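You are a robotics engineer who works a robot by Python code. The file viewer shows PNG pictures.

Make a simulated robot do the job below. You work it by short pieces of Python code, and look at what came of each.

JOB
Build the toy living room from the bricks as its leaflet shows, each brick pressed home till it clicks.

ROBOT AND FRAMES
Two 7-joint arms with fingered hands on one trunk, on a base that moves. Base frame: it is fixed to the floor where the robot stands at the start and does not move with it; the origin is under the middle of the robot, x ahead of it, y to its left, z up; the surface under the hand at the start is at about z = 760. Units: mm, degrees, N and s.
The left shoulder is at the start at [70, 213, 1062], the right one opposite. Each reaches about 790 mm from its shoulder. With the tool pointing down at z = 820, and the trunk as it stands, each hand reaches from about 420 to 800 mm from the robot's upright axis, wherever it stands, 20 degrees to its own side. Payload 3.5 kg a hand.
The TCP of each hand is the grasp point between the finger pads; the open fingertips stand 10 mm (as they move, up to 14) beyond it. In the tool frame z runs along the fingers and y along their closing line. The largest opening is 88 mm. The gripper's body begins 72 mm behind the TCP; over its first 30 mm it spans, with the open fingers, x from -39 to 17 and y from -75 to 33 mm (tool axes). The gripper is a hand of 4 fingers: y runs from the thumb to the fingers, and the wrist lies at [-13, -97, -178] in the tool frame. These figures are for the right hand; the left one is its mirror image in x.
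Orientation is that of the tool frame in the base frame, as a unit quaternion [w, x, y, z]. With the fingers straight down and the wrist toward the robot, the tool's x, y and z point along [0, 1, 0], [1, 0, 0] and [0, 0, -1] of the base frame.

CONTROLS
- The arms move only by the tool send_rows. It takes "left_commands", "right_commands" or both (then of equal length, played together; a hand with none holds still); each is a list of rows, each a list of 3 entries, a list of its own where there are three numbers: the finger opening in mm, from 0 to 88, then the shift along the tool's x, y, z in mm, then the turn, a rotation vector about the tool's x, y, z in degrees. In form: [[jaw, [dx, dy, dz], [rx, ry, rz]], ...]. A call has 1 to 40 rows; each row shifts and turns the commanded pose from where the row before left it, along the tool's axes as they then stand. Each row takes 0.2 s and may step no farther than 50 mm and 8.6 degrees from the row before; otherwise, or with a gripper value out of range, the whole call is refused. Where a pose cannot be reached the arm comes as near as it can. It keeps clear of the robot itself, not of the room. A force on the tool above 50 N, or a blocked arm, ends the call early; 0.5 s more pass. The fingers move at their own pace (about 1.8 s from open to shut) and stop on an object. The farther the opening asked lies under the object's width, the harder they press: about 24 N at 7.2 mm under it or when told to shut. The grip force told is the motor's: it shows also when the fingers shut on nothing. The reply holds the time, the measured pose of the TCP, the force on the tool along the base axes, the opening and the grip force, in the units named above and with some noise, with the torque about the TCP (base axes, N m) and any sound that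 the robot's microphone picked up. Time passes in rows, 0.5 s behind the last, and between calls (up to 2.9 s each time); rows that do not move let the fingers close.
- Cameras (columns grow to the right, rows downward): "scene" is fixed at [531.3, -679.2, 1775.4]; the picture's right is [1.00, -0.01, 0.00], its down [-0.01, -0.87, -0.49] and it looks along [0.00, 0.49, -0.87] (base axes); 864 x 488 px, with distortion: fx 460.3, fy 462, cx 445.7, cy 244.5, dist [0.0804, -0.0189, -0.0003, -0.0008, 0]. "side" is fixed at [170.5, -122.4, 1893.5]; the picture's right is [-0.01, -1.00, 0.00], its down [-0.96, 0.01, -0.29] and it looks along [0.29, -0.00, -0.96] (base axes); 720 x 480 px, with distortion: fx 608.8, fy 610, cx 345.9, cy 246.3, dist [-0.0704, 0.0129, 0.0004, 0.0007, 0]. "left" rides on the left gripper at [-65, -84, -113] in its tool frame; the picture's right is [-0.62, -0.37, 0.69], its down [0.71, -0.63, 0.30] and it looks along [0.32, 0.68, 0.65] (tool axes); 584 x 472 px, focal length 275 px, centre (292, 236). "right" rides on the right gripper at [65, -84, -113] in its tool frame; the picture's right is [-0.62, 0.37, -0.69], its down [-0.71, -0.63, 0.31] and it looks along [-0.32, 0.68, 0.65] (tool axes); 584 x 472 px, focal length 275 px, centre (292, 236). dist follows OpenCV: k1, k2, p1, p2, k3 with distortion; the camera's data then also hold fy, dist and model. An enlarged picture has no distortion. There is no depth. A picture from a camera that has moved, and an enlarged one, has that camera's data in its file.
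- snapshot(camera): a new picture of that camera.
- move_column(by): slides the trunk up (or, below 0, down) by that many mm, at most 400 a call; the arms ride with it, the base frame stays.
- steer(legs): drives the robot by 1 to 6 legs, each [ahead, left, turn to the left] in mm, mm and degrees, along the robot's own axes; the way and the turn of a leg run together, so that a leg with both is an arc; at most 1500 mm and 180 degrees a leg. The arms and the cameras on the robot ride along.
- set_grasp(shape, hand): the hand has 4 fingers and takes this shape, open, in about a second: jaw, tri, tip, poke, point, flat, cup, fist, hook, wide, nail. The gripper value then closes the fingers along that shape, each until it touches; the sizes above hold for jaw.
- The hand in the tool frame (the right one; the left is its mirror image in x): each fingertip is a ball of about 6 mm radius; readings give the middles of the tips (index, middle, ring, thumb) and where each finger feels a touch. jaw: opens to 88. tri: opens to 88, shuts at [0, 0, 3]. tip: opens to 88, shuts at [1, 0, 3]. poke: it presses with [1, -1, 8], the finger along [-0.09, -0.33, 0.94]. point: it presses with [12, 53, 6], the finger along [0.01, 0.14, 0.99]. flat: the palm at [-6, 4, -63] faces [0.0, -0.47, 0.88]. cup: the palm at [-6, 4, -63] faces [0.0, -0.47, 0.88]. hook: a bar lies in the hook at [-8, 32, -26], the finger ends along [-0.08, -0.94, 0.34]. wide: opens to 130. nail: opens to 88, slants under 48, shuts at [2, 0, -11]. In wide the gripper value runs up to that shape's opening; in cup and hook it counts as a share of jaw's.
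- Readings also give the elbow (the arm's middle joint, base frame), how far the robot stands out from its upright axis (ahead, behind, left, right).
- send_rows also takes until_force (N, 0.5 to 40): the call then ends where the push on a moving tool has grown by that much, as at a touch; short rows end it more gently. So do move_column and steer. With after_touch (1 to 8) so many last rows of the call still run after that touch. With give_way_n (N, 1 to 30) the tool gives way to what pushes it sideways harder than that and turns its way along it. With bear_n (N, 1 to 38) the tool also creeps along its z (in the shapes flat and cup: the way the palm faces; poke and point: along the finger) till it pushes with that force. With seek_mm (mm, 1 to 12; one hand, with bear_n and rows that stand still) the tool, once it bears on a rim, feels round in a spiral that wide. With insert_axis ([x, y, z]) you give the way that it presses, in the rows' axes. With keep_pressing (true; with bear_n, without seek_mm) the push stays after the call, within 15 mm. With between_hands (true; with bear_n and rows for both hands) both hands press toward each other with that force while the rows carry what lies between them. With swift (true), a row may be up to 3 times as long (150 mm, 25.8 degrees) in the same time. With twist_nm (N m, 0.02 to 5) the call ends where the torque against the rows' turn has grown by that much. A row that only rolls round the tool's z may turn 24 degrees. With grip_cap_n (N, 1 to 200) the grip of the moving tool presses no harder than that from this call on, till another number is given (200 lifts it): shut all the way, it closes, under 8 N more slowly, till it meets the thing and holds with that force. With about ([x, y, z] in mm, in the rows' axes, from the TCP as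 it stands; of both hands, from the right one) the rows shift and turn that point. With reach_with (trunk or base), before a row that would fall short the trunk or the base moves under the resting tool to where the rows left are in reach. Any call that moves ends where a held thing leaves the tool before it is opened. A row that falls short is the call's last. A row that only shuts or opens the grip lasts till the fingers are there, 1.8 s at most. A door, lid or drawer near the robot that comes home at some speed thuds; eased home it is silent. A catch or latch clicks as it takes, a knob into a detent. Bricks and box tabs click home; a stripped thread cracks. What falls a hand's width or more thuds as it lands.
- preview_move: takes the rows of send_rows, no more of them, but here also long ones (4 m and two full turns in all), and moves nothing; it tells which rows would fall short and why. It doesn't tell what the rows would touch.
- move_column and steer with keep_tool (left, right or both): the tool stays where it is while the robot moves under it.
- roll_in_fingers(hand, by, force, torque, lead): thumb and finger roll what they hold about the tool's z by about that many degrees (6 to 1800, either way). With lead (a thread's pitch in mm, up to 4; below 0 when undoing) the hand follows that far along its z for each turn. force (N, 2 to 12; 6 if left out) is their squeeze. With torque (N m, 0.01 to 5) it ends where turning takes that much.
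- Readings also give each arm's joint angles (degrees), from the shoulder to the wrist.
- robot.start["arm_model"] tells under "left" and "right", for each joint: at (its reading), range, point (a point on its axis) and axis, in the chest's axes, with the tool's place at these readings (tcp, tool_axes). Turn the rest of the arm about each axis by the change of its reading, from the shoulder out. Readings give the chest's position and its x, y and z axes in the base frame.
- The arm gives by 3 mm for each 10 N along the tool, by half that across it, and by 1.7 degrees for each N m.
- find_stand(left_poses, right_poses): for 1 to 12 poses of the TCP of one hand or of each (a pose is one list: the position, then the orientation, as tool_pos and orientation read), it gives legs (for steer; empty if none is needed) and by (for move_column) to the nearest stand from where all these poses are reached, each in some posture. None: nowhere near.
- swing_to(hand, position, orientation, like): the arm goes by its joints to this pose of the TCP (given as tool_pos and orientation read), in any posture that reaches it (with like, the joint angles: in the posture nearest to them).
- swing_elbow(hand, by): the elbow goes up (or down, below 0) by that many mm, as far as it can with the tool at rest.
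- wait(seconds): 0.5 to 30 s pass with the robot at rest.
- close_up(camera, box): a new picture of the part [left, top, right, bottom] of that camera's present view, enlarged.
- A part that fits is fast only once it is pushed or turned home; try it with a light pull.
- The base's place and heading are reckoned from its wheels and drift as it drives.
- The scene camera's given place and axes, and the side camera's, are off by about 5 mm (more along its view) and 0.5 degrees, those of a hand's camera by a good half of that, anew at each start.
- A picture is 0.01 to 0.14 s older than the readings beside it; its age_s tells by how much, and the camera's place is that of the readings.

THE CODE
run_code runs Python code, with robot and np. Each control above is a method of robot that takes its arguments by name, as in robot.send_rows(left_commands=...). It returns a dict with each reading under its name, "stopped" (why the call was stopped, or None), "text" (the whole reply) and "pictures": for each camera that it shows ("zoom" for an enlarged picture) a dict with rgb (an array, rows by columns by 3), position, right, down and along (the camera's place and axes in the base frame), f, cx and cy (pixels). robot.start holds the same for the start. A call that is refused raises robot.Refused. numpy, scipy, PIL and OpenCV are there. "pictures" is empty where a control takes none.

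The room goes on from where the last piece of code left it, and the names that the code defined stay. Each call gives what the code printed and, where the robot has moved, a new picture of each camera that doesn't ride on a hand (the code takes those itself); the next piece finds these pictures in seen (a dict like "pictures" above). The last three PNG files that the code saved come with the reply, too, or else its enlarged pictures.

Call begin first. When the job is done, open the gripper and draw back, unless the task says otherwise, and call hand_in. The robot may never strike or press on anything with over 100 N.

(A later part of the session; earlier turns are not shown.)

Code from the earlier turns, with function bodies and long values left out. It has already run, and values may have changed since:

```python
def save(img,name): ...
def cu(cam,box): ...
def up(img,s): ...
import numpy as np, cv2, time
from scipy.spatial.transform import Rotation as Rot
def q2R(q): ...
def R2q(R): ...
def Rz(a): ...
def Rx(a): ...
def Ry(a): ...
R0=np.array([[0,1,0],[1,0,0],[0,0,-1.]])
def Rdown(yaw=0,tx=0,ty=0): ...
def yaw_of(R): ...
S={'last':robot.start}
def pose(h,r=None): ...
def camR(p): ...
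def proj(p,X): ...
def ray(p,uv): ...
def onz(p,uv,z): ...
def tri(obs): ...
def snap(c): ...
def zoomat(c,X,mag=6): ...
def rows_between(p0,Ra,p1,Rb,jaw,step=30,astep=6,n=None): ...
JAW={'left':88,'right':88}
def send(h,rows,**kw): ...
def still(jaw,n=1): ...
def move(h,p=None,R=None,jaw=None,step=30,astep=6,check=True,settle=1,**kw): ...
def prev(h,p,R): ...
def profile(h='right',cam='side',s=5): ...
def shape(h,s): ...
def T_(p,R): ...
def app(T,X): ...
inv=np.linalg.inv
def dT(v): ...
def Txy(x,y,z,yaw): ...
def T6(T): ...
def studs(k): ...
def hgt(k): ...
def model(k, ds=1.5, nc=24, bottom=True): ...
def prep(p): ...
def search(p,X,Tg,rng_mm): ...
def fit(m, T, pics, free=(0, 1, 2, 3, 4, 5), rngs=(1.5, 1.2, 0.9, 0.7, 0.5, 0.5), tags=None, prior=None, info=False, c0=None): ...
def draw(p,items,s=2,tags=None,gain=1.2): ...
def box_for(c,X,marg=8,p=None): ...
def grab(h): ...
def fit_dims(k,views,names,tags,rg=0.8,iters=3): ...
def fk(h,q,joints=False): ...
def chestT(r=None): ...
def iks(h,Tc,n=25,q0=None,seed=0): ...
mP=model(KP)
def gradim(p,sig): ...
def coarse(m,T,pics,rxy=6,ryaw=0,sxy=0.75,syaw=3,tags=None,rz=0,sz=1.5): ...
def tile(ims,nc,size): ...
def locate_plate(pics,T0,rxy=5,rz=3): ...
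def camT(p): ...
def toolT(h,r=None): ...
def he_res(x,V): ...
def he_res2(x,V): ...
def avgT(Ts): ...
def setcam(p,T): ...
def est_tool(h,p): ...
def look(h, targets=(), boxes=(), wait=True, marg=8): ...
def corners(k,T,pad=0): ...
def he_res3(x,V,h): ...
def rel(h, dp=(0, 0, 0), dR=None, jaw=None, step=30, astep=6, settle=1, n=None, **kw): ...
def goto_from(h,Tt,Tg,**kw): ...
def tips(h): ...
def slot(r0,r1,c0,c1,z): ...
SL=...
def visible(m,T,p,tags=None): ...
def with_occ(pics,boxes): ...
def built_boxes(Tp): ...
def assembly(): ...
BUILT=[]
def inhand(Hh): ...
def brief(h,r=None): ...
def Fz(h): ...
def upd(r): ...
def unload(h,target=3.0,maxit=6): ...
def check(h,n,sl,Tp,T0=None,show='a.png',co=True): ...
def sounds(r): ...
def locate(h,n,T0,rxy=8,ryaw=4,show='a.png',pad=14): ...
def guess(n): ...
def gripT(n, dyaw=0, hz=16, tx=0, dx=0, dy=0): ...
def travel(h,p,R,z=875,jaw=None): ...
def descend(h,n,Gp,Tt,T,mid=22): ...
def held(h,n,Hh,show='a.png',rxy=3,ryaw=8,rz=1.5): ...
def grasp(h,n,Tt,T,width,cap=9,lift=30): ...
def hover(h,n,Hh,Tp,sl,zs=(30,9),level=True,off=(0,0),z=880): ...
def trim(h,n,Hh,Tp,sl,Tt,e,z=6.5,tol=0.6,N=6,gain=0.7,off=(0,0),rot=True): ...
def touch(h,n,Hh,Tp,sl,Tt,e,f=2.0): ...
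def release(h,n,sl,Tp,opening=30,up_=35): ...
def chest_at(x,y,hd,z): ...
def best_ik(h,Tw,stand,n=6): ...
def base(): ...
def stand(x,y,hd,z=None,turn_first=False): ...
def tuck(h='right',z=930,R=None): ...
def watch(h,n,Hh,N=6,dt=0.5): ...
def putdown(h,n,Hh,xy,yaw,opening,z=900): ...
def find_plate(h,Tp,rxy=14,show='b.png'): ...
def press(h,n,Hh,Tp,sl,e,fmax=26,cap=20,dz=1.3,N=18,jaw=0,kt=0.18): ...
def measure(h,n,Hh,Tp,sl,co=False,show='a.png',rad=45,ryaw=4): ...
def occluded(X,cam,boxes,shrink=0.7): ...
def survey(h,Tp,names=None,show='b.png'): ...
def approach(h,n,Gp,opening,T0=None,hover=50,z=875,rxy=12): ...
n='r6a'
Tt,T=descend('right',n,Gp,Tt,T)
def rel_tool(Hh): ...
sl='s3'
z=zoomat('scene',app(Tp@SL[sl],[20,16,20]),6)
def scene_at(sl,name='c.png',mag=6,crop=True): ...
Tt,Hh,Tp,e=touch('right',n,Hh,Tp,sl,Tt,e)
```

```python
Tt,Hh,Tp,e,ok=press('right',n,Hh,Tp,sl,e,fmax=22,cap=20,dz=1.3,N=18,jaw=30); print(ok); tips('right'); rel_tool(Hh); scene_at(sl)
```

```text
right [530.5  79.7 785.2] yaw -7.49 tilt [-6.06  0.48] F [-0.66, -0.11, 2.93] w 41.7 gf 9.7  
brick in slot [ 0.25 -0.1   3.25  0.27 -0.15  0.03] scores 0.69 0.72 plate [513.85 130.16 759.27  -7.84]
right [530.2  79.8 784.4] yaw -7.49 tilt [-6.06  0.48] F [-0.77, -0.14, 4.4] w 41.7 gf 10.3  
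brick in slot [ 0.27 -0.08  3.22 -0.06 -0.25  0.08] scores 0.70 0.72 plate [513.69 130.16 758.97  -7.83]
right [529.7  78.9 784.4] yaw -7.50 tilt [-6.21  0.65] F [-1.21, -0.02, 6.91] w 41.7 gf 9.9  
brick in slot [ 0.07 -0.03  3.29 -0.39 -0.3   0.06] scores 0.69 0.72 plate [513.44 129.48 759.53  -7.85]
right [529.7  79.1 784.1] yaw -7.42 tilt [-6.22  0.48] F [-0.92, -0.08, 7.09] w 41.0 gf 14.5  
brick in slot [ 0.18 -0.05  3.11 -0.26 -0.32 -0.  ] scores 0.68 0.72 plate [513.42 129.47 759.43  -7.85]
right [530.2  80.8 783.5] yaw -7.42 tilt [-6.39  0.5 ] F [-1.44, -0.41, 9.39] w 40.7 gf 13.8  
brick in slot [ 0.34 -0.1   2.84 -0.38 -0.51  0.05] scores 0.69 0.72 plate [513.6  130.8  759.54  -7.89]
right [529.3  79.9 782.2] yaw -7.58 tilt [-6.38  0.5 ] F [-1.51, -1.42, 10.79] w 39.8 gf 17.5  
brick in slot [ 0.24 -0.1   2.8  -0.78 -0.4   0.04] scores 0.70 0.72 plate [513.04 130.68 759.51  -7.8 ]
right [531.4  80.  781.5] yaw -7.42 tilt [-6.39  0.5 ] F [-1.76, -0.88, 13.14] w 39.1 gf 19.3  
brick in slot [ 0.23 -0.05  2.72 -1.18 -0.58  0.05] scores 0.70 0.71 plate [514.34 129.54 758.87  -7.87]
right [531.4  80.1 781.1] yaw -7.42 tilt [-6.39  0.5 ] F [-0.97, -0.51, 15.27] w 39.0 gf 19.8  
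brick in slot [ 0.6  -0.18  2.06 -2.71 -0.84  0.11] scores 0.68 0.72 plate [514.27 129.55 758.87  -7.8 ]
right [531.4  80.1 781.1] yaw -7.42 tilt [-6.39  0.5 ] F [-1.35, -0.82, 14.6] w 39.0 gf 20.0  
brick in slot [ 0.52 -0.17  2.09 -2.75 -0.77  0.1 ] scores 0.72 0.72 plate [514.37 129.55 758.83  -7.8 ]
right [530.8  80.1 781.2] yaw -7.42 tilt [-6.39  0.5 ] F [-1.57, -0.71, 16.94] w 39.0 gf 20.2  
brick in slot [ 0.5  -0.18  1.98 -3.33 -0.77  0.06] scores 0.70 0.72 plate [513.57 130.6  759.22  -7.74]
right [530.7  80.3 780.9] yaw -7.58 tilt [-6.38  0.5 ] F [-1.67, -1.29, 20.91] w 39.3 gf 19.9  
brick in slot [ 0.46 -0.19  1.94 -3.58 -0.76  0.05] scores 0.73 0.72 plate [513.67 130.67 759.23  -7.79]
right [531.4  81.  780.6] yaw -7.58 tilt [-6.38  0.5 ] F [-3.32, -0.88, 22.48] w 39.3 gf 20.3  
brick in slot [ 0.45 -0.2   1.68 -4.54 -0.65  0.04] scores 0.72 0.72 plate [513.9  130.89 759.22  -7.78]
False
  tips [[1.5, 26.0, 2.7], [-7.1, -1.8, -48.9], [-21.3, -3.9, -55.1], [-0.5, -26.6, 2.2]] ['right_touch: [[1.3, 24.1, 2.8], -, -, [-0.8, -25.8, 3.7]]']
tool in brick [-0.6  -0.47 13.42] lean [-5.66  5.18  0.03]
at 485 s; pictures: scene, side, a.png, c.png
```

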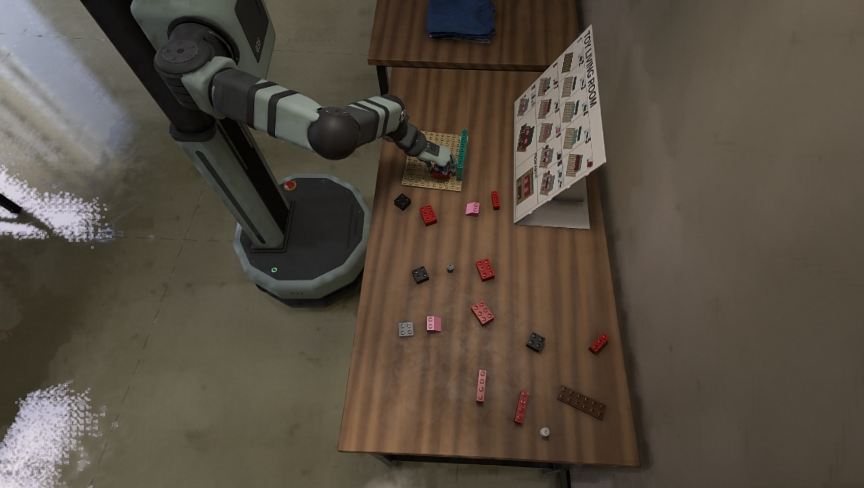

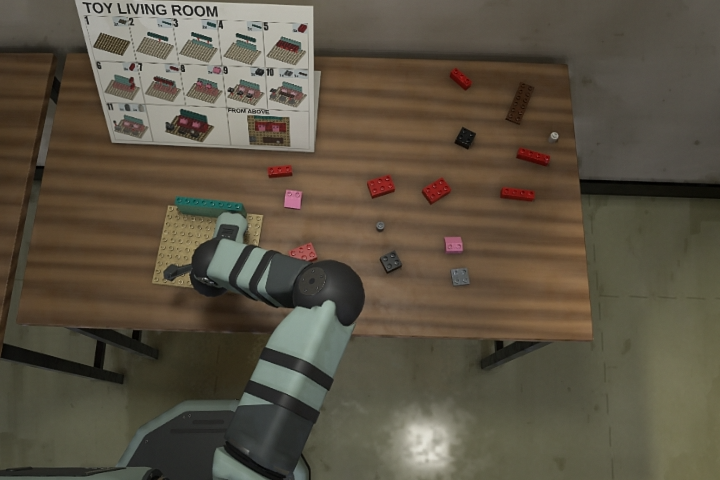

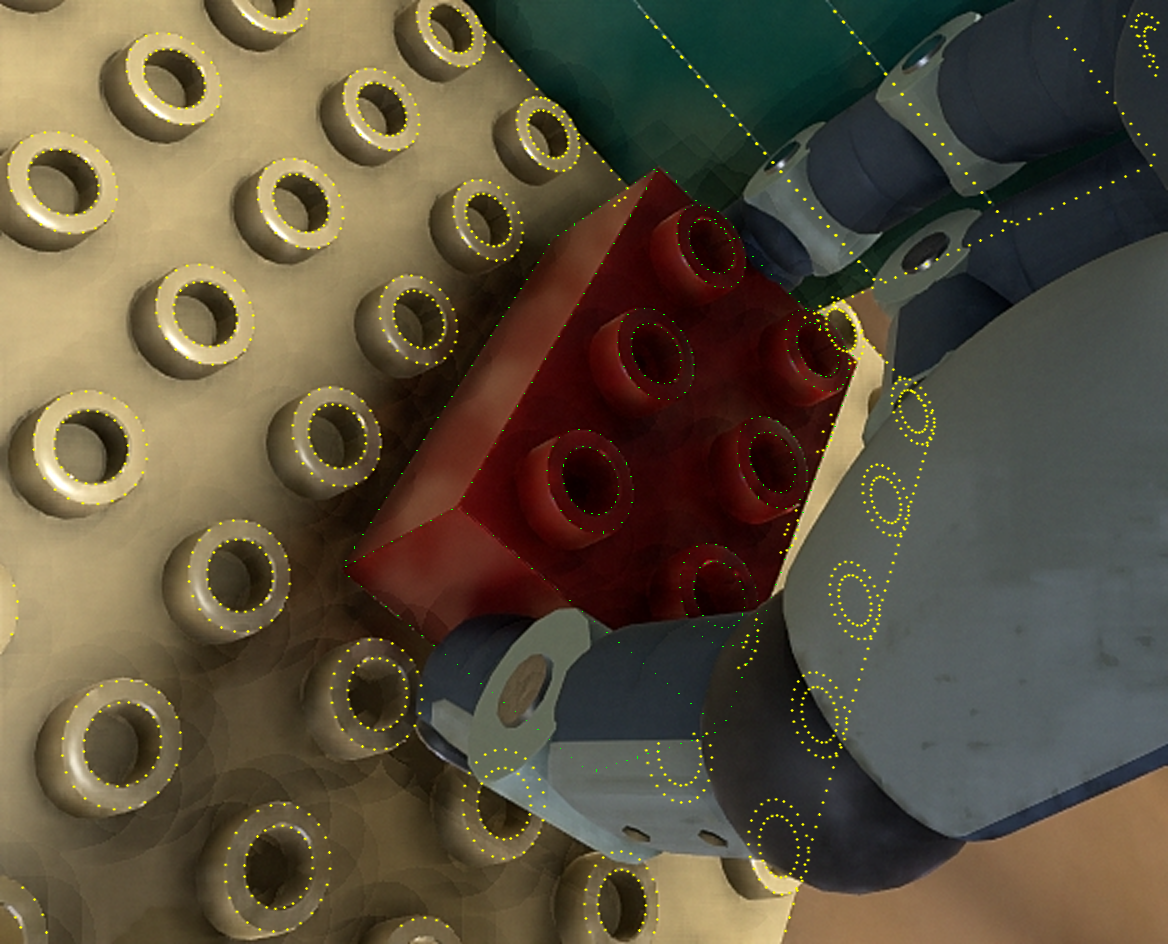

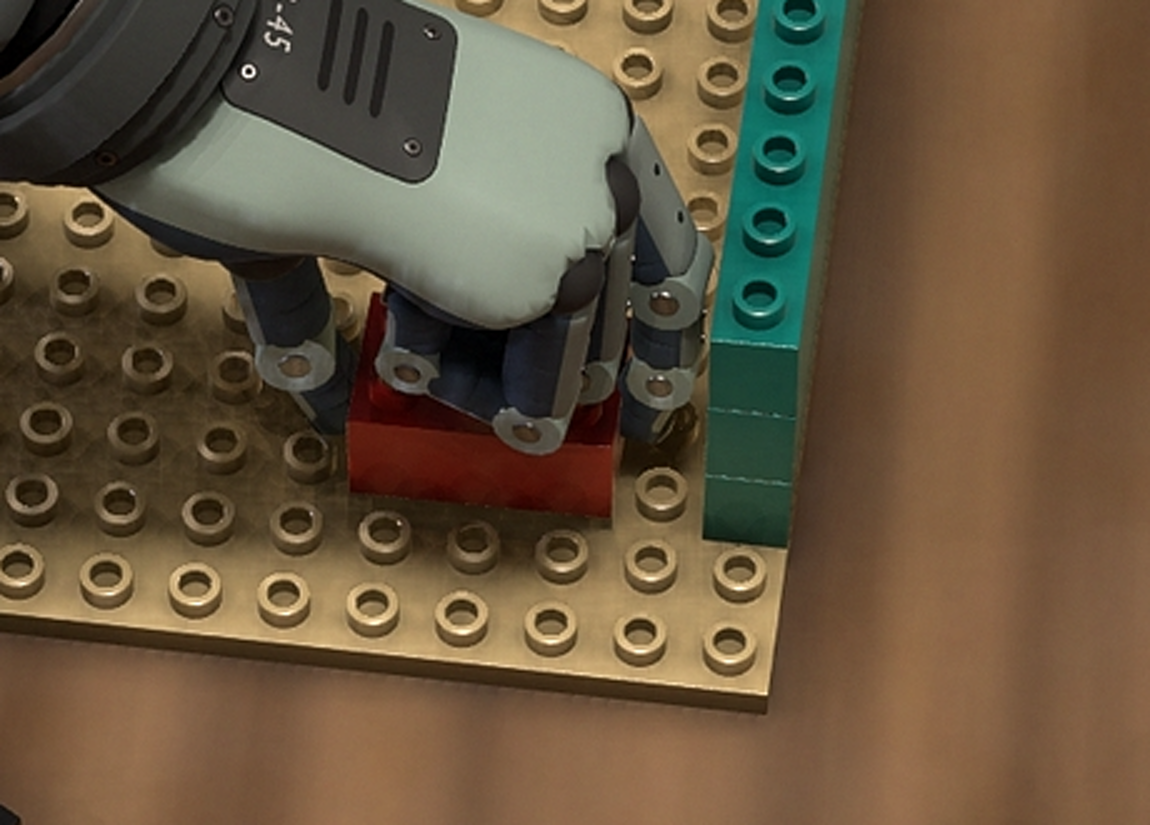

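```python
unload('right',target=2.0)
Tt,T,Tp,e=measure('right',n,Hh,Tp,sl,co=True); Hh=inv(Tt)@T; rel_tool(Hh)
def release_gap(h,opening,back=1.2,rise=1.5):
    p0,Ra=pose(h); d=Ra.T@(Tp[:3,:3]@np.array([-back,0,rise]))/3
    send(h,[[float(opening),[float(v) for v in d],[0,0,0]]]*3+still(opening,3)); brief(h); tips(h)
release_gap('right',50.5); scene_at(sl)
Tt,T,Tp,e=measure('right',n,Hh,Tp,sl,co=True); Hh=inv(Tt)@T; rel_tool(Hh)
```

```text
right [529.1  79.4 780.8] yaw -7.58 tilt [-6.3   0.58] F [1.37, 1.11, 3.4] w 39.4 gf 19.8  
brick in slot [ 0.44 -0.2   1.67 -4.6  -0.58  0.05] scores 0.72 0.72 plate [513.41 129.72 759.15  -7.73]
tool in brick [-1.34 -1.1  14.23] lean [-5.67  5.14  0.06]
right [527.7  79.9 782.8] yaw -7.25 tilt [-6.31  0.4 ] F [0.85, 0.71, 2.49] w 52.1 gf 0.1  
  tips [[0.8, 30.1, 2.9], [-7.1, -1.8, -48.9], [-21.3, -3.9, -55.1], [0.8, -30.4, 0.8]] ['right_touch: [[1.7, 41.0, -8.8], -, -, [0.3, -31.2, 8.3]]']
  ** t=491.3 ['heard: pop']
brick in slot [-0.02 -0.07  2.04 -4.65 -0.46 -0.03] scores 0.77 0.67 plate [514.61 127.58 759.38  -6.72]
tool in brick [-3.99 -0.73 13.09] lean [-5.6   5.06  0.84]
at 491 s; pictures: scene, side, c.png, a.png
```

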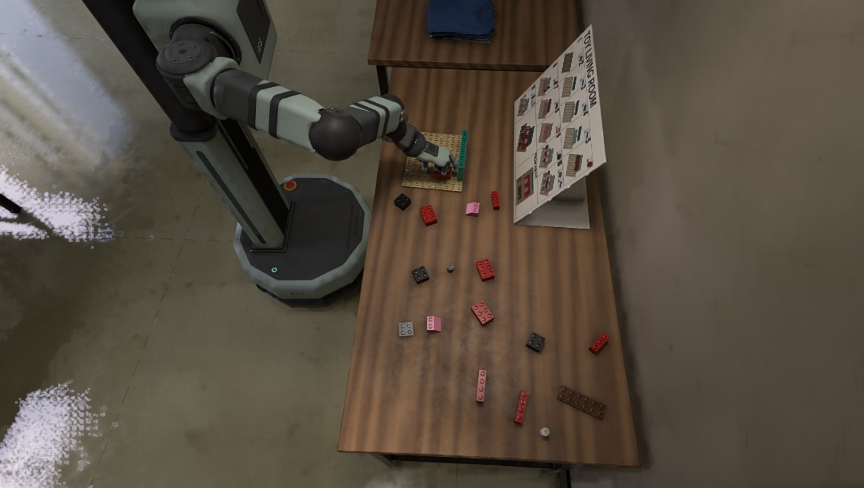

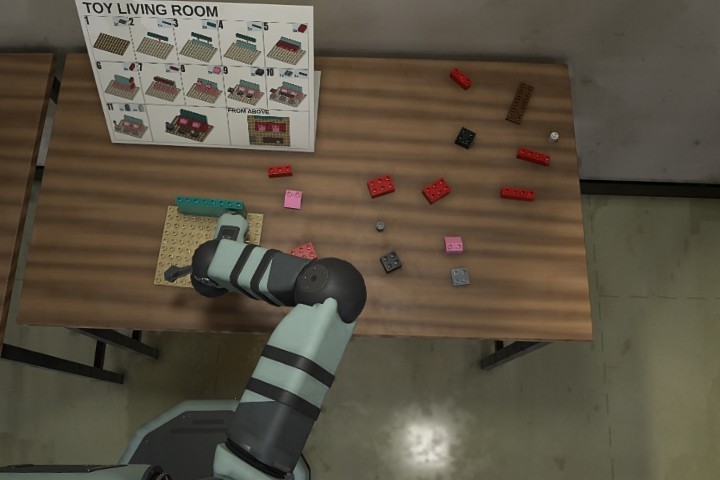

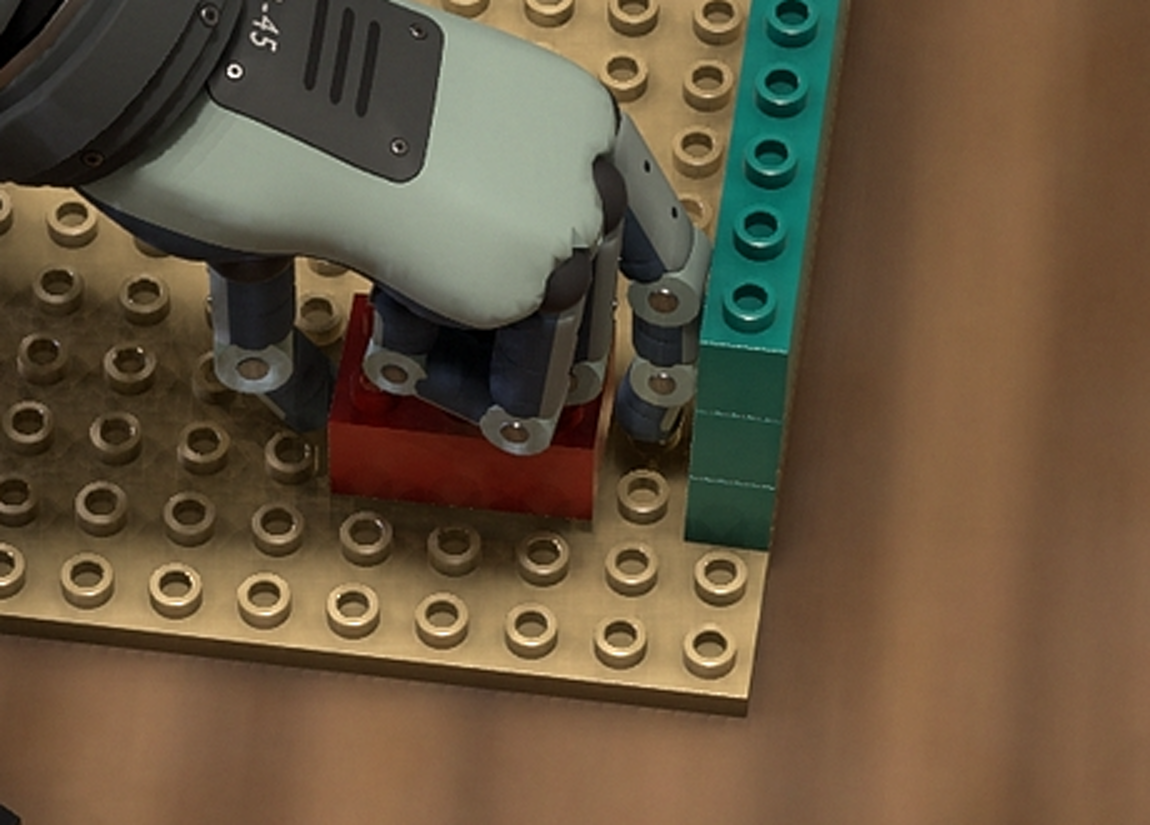

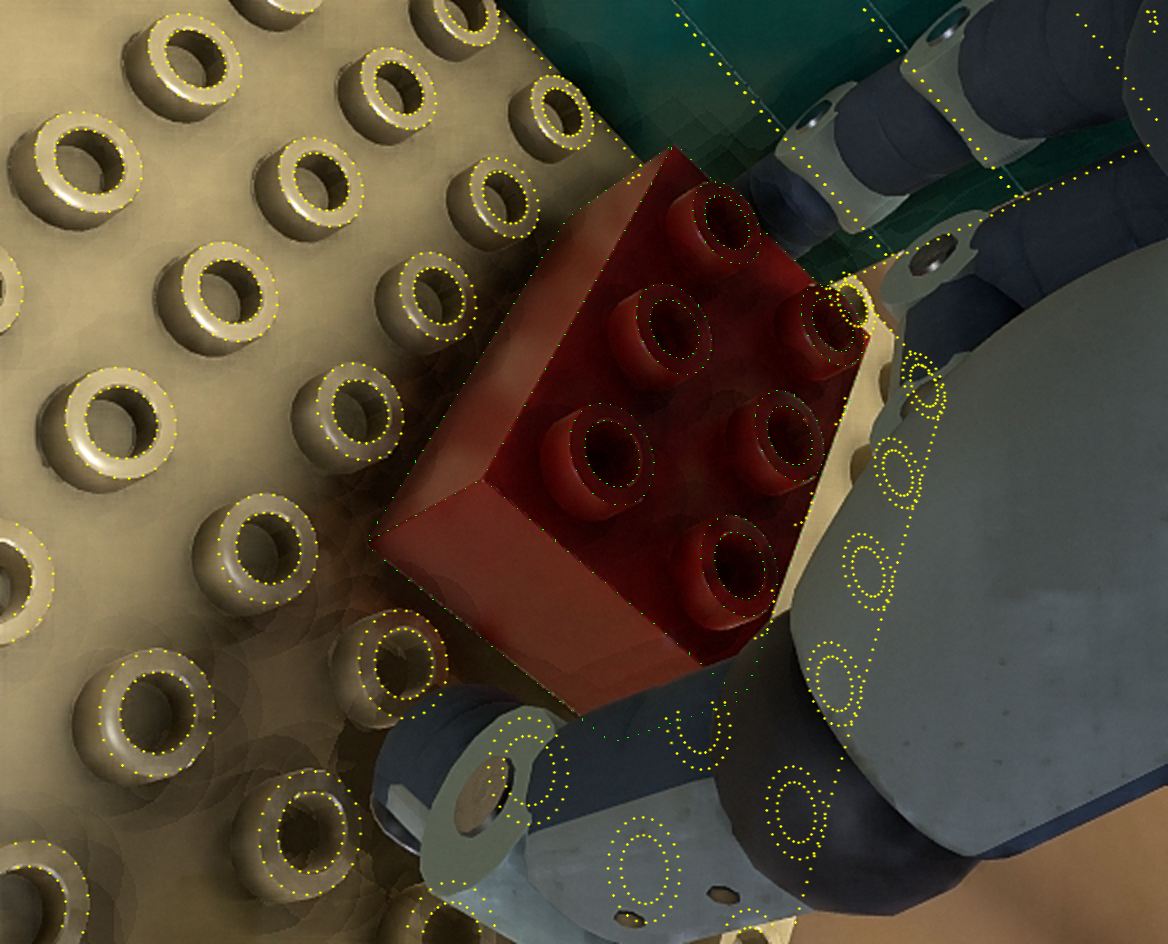

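```python
brief('right'); tips('right')
scene_at(sl); z=zoomat('side',app(Tp,[60,0,40]),6); save(up(np.clip(z['rgb']*1.3,0,255).astype(np.uint8),2),'b.png')
z=cu('right',[100,60,340,254]); save(up(np.clip(z['rgb']*1.6,0,255).astype(np.uint8),2),'a.png')
```

```text
right [528.1  78.1 781.3] yaw -7.41 tilt [-6.15  0.4 ] F [-0.88, 0.19, 1.07] w 58.9 gf 0.0  ['heard: pop']
  tips [[1.2, 35.2, 3.4], [-7.1, -1.8, -48.9], [-21.3, -3.9, -55.1], [0.9, -36.6, 0.1]] []
at 491 s; pictures: c.png, b.png, a.png
```

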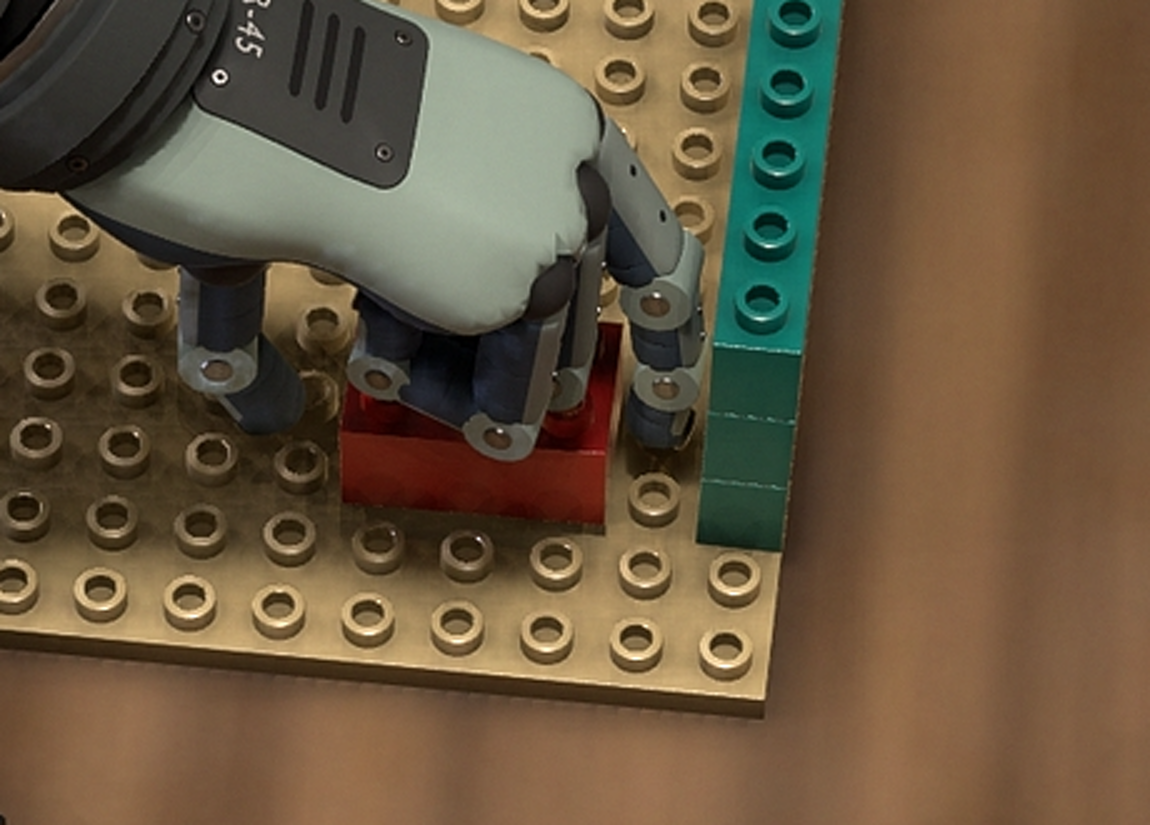

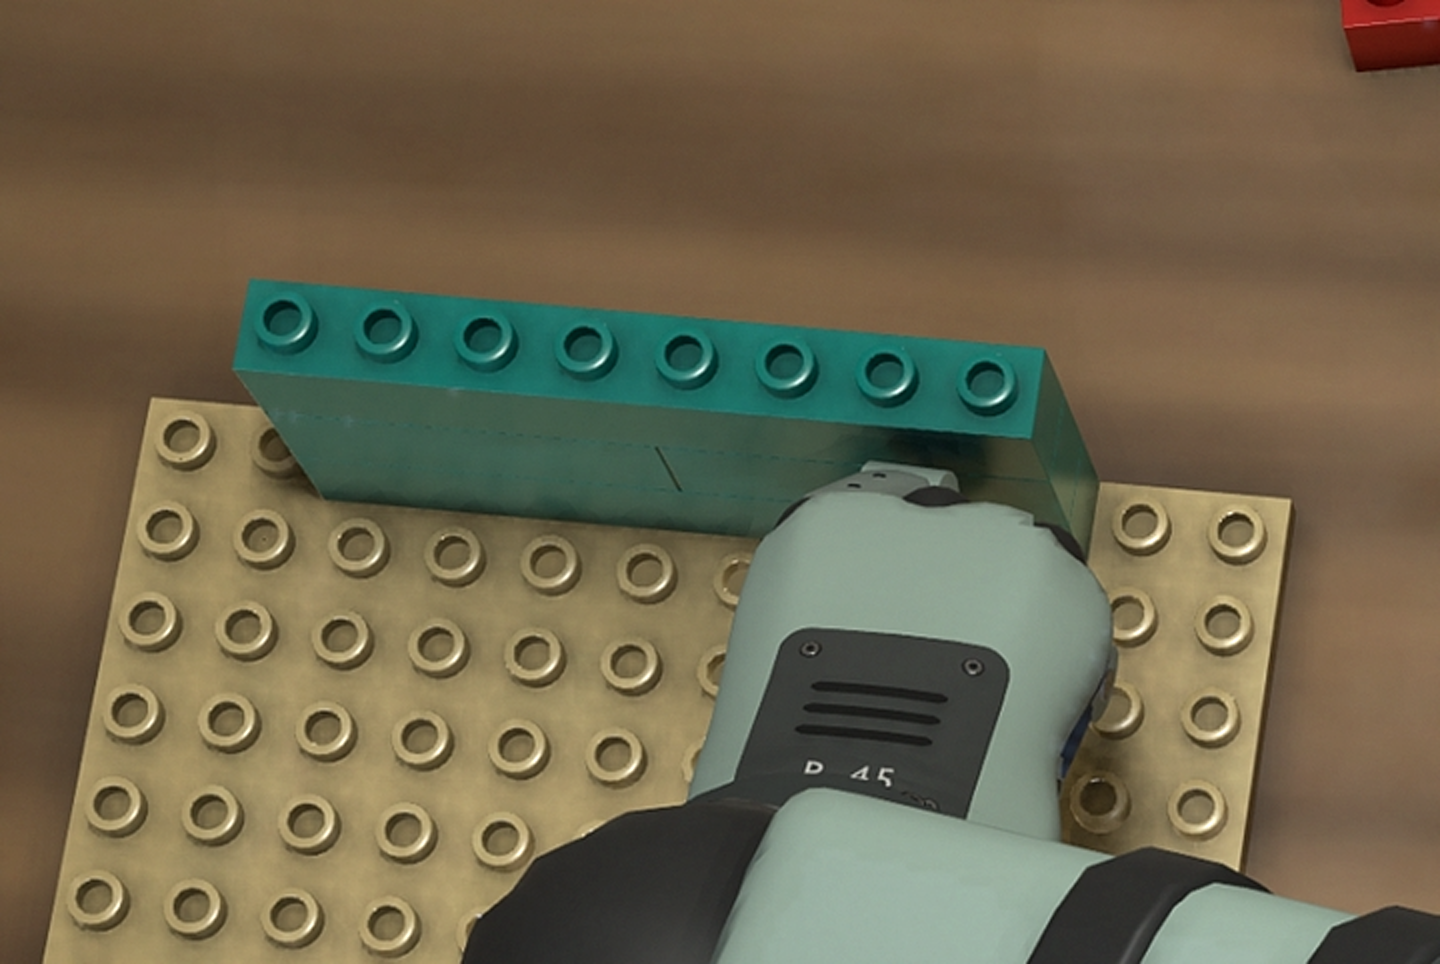

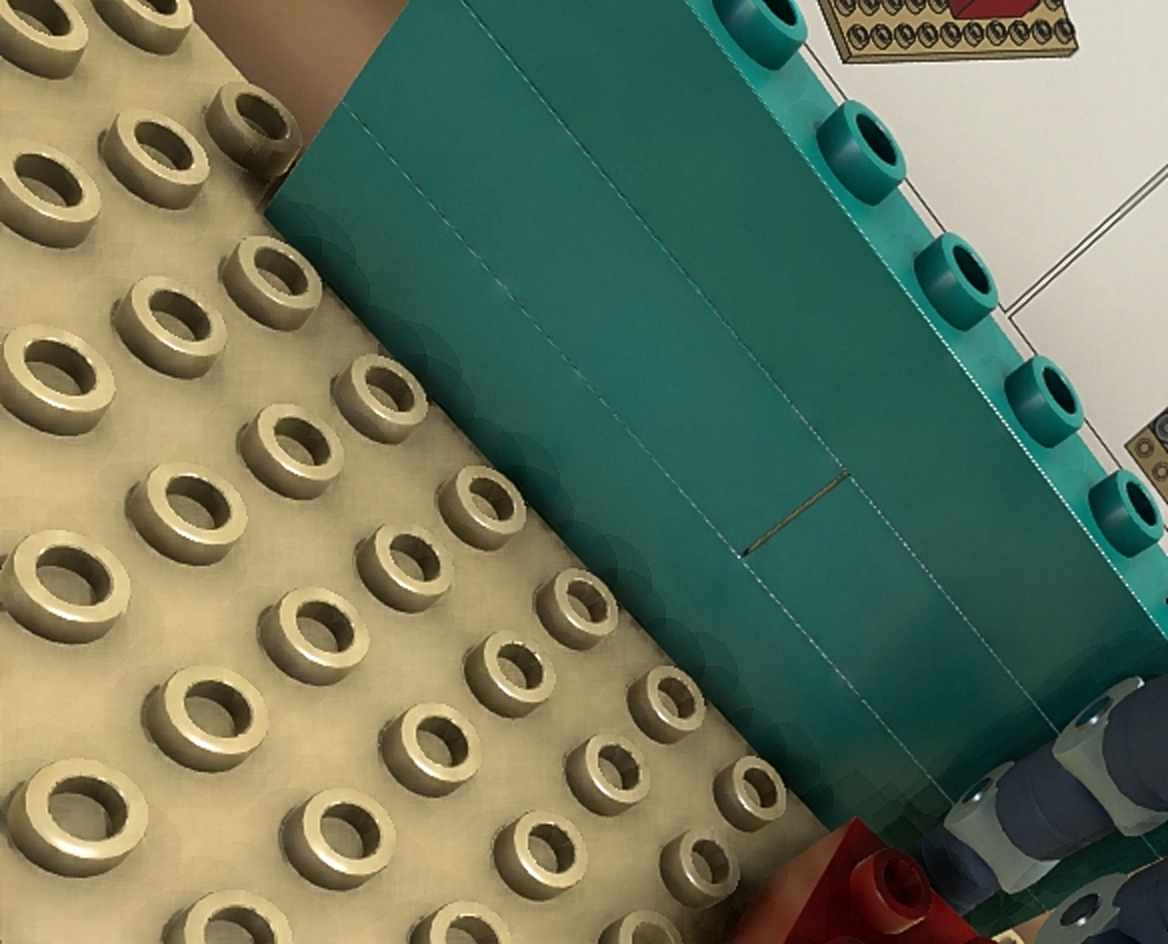

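```python
d=Tp[:3,:3]@np.array([-0.6,0,3]); rel('right',d,jaw=56,settle=0,step=1.5); brief('right'); tips('right')
rel('right',Tp[:3,:3]@np.array([-1.5,0,14]),step=2,settle=0,until_force=3); brief('right'); tips('right')
rel('right',Tp[:3,:3]@np.array([-12,0,45]),step=5,settle=1); brief('right'); tips('right')
Tp=find_plate('right',Tp,rxy=4)
BUILT.append((n,sl))
travel('right',app(Tp,[72+62,-40,120]),Rdown(82),z=890)
Tp=survey('right',Tp)
```

```text
right [529.3  80.3 785. ] yaw -7.41 tilt [-6.24  0.32] F [0.9, -0.9, 0.7] w 54.5 gf 0.0  
  tips [[-0.2, 33.9, 3.3], [-7.8, -3.2, -40.2], [-20.8, -6.1, -46.2], [-0.6, -35.2, 1.8]] []
right [525.2  79.5 798.8] yaw -7.33 tilt [-6.22  0.48] F [0.3, 0.3, -0.3] w 54.5 gf 0.1  
  tips [[-0.2, 33.9, 3.3], [-7.1, -2.7, -39.7], [-21.6, -6.2, -45.4], [-0.6, -35.2, 1.8]] []
right [514.9  82.9 845.3] yaw -7.33 tilt [-6.22  0.48] F [0.2, 0.5, 0.4] w 54.5 gf 0.0  
  tips [[-0.2, 33.9, 3.3], [-7.1, -2.7, -39.7], [-21.6, -6.2, -45.4], [-0.6, -35.2, 1.8]] []
plate [514.16 128.14 760.11   0.07  -0.03  -6.66] moved [-0.45  0.56  0.06] 0.47 0.61
plate [513.42 127.77 759.34  -0.     0.07  -6.73] 0.82
   w1 [ 0.12  0.12  0.04 -0.01  0.04  0.12] 0.60
   w2l [ 0. -0. -0.  0.  0.  0.] 0.00
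   w2r [ 0.46 -0.12 -0.03 -0.01 -0.06  0.23] 0.19
   w3 [-0.33 -0.06 -0.02  0.14 -0.02  0.14] 0.26
   s3 [ 0.04  0.13  0.25 -0.33  0.11  0.17] 0.41
at 503 s; pictures: scene, side, b.png
```

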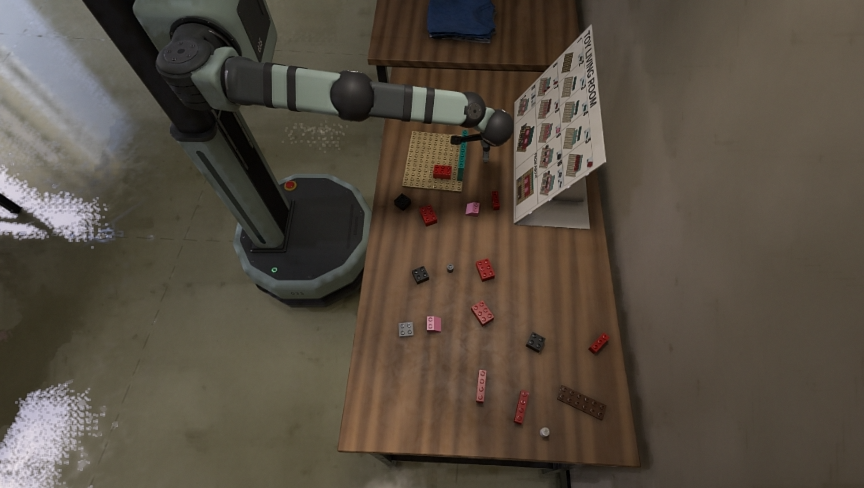

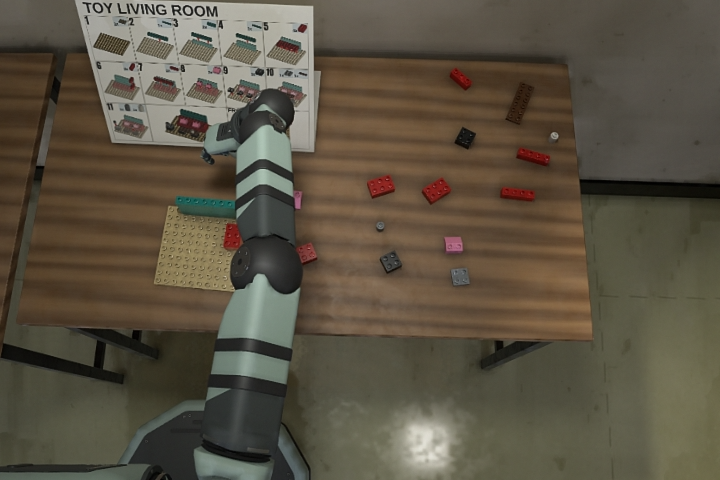

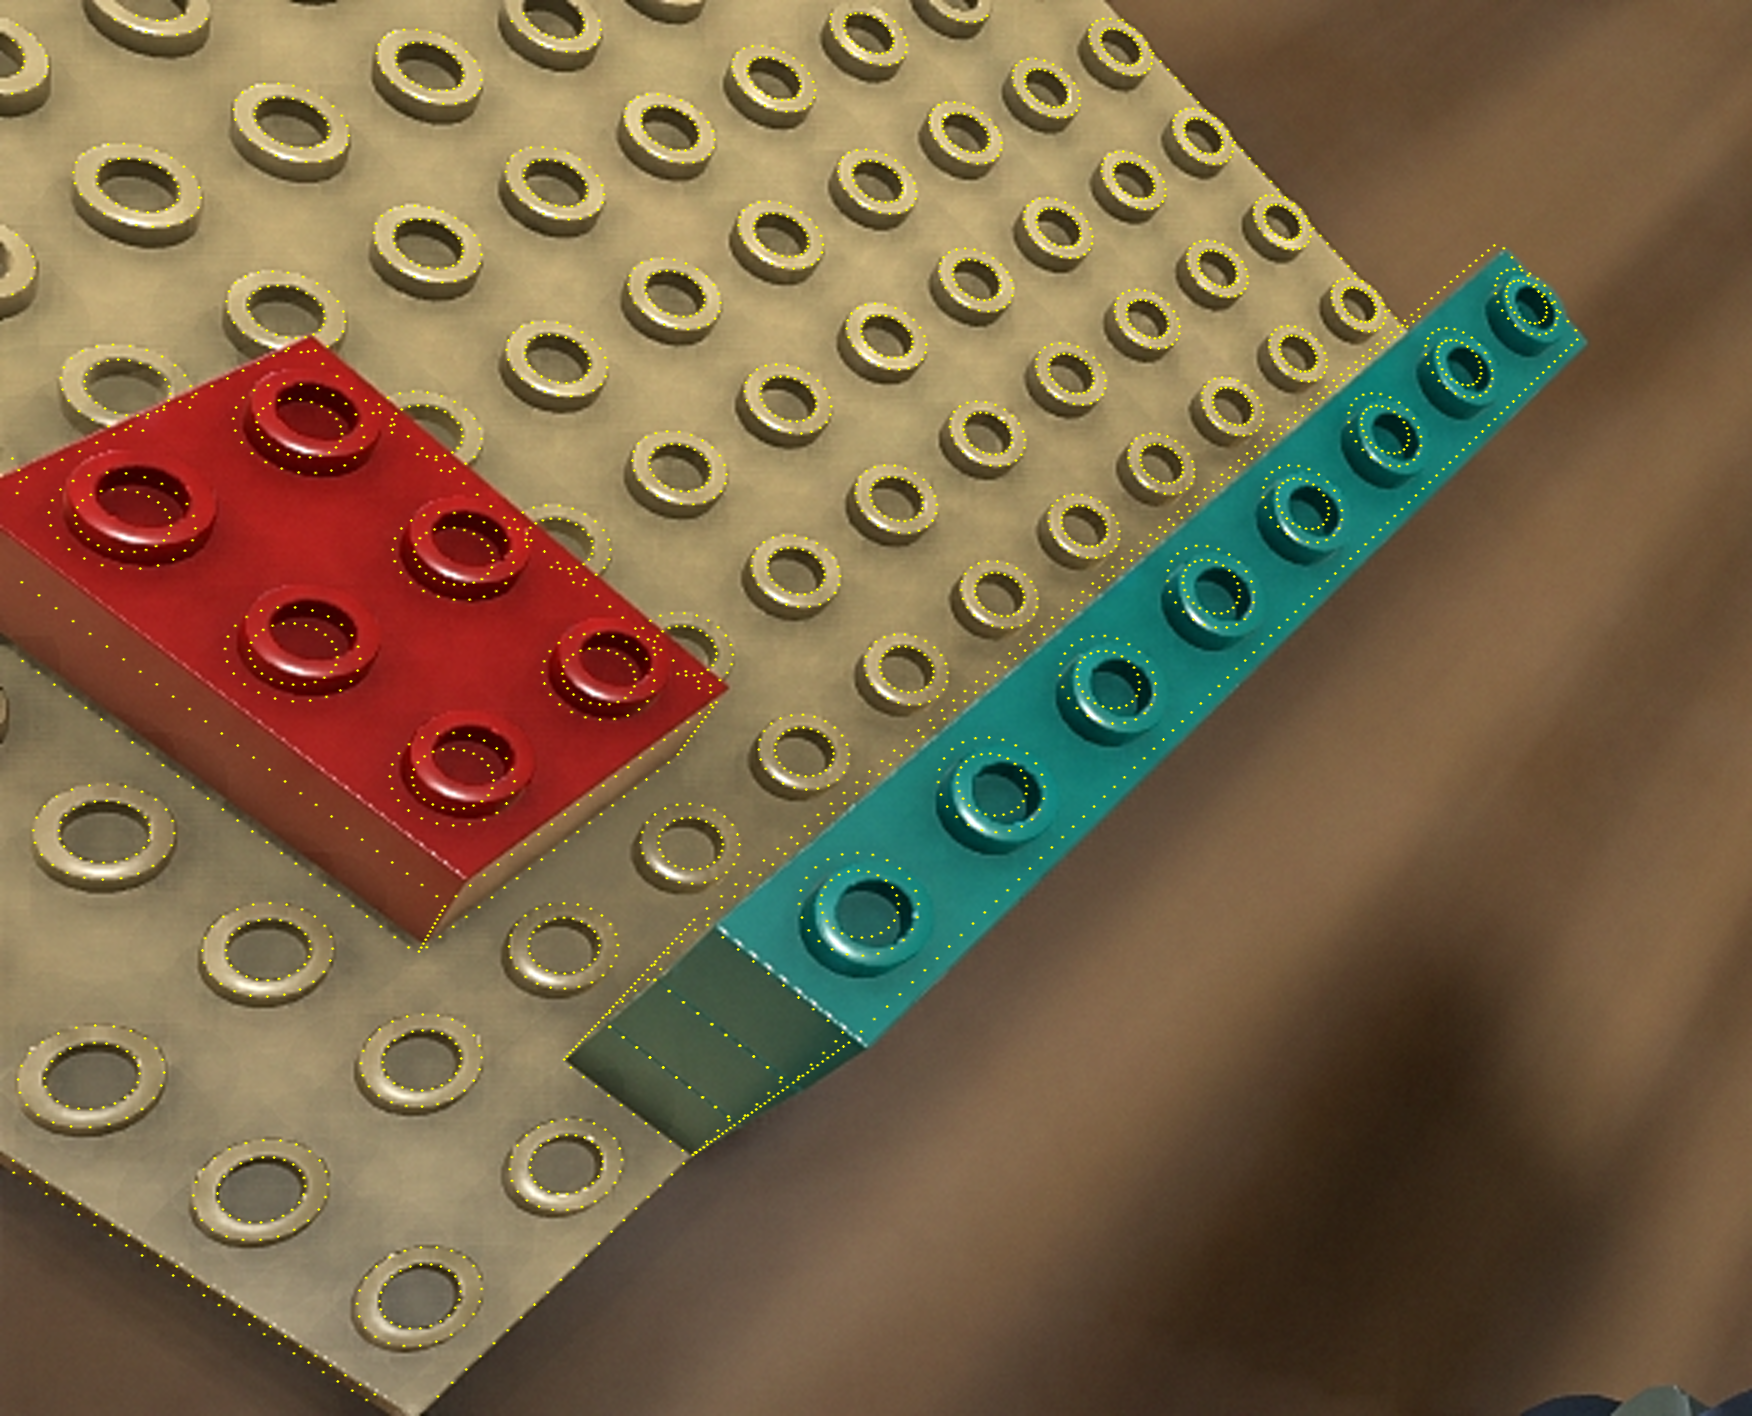

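```python
def poke_pose(h,X,yaw,tx=-15,ty=0):
    tip=np.array(S['last'][h+'_fingertips'][0]); R=Rdown(yaw,tx,ty)
    return T_(np.array(X)-R@tip,R)
def plate_now(h,Tp,show=None,items=()):
    Tt,p,zs=look(h,boxes=[[0,130,350,413],[150,170,330,315]]); A=assembly(); with_occ(zs,built_boxes(Tp))
    Tq,_=coarse(A,Tp,zs[:1],rxy=4,sxy=1,ryaw=1,syaw=1,rz=1.5,tags=[0,1,2]); with_occ(zs,built_boxes(Tq))
    Tq,s=fit(mP,Tq,zs,tags=[0,1,2]); S['zs']=zs
    tip=app(inv(Tq)@Tt,S['last'][h+'_fingertips'][0]); print('plate',T6(Tq)[[0,1,2,5]],'%.2f'%s,'index tip in plate',tip)
    if show: save(np.vstack([draw(z,[(A,Tq,(255,255,0))],2,gain=1.5) for z in zs[1:]]),show)
    return Tt,Tq,tip
def poke_to(h,Tp,Xl,dyaw,gap=6,tx=-15,z=890):
    # Xl: point on the surface in the plate frame; the tip's middle ends 5.2+gap above it
    Xl=np.array(Xl,float); yaw=T6(Tp)[5]+dyaw
    tg=poke_pose(h,app(Tp,Xl+[0,0,5.2+gap+12]),yaw,tx); travel(h,tg[:3,3],tg[:3,:3],z=z)
    for i in range(4):
        Tt,Tp,tip=plate_now(h,Tp,show='a.png'); d=Xl+[0,0,5.2+gap]-tip
        if np.abs(d).max()<0.9: break
        rel(h,Tp[:3,:3]@(d*(1 if i==0 else 0.7)),step=4,settle=2)
    return Tp
rel('right',[-40,0,15]); shape('right','poke'); JAW['right']=0; upd(robot.wait(seconds=1)); tips('right')
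Tp=poke_to('right',Tp,[72.3,0,6.4+57.6+4],90,gap=3,z=900); scene_at('w3',crop=False)
```

```text
tips [[1.4, -0.3, 2.4], [-8.3, -2.9, -39.0], [-21.1, -6.3, -47.4], [5.3, -2.9, -34.3]] []
plate [513.41 128.   759.07  -6.71] 0.85 index tip in plate [70.61  2.64 87.73]
plate [513.29 128.18 759.22  -6.7 ] 0.86 index tip in plate [73.03 -0.82 76.88]
at 512 s; pictures: scene, side, a.png, c.png
```

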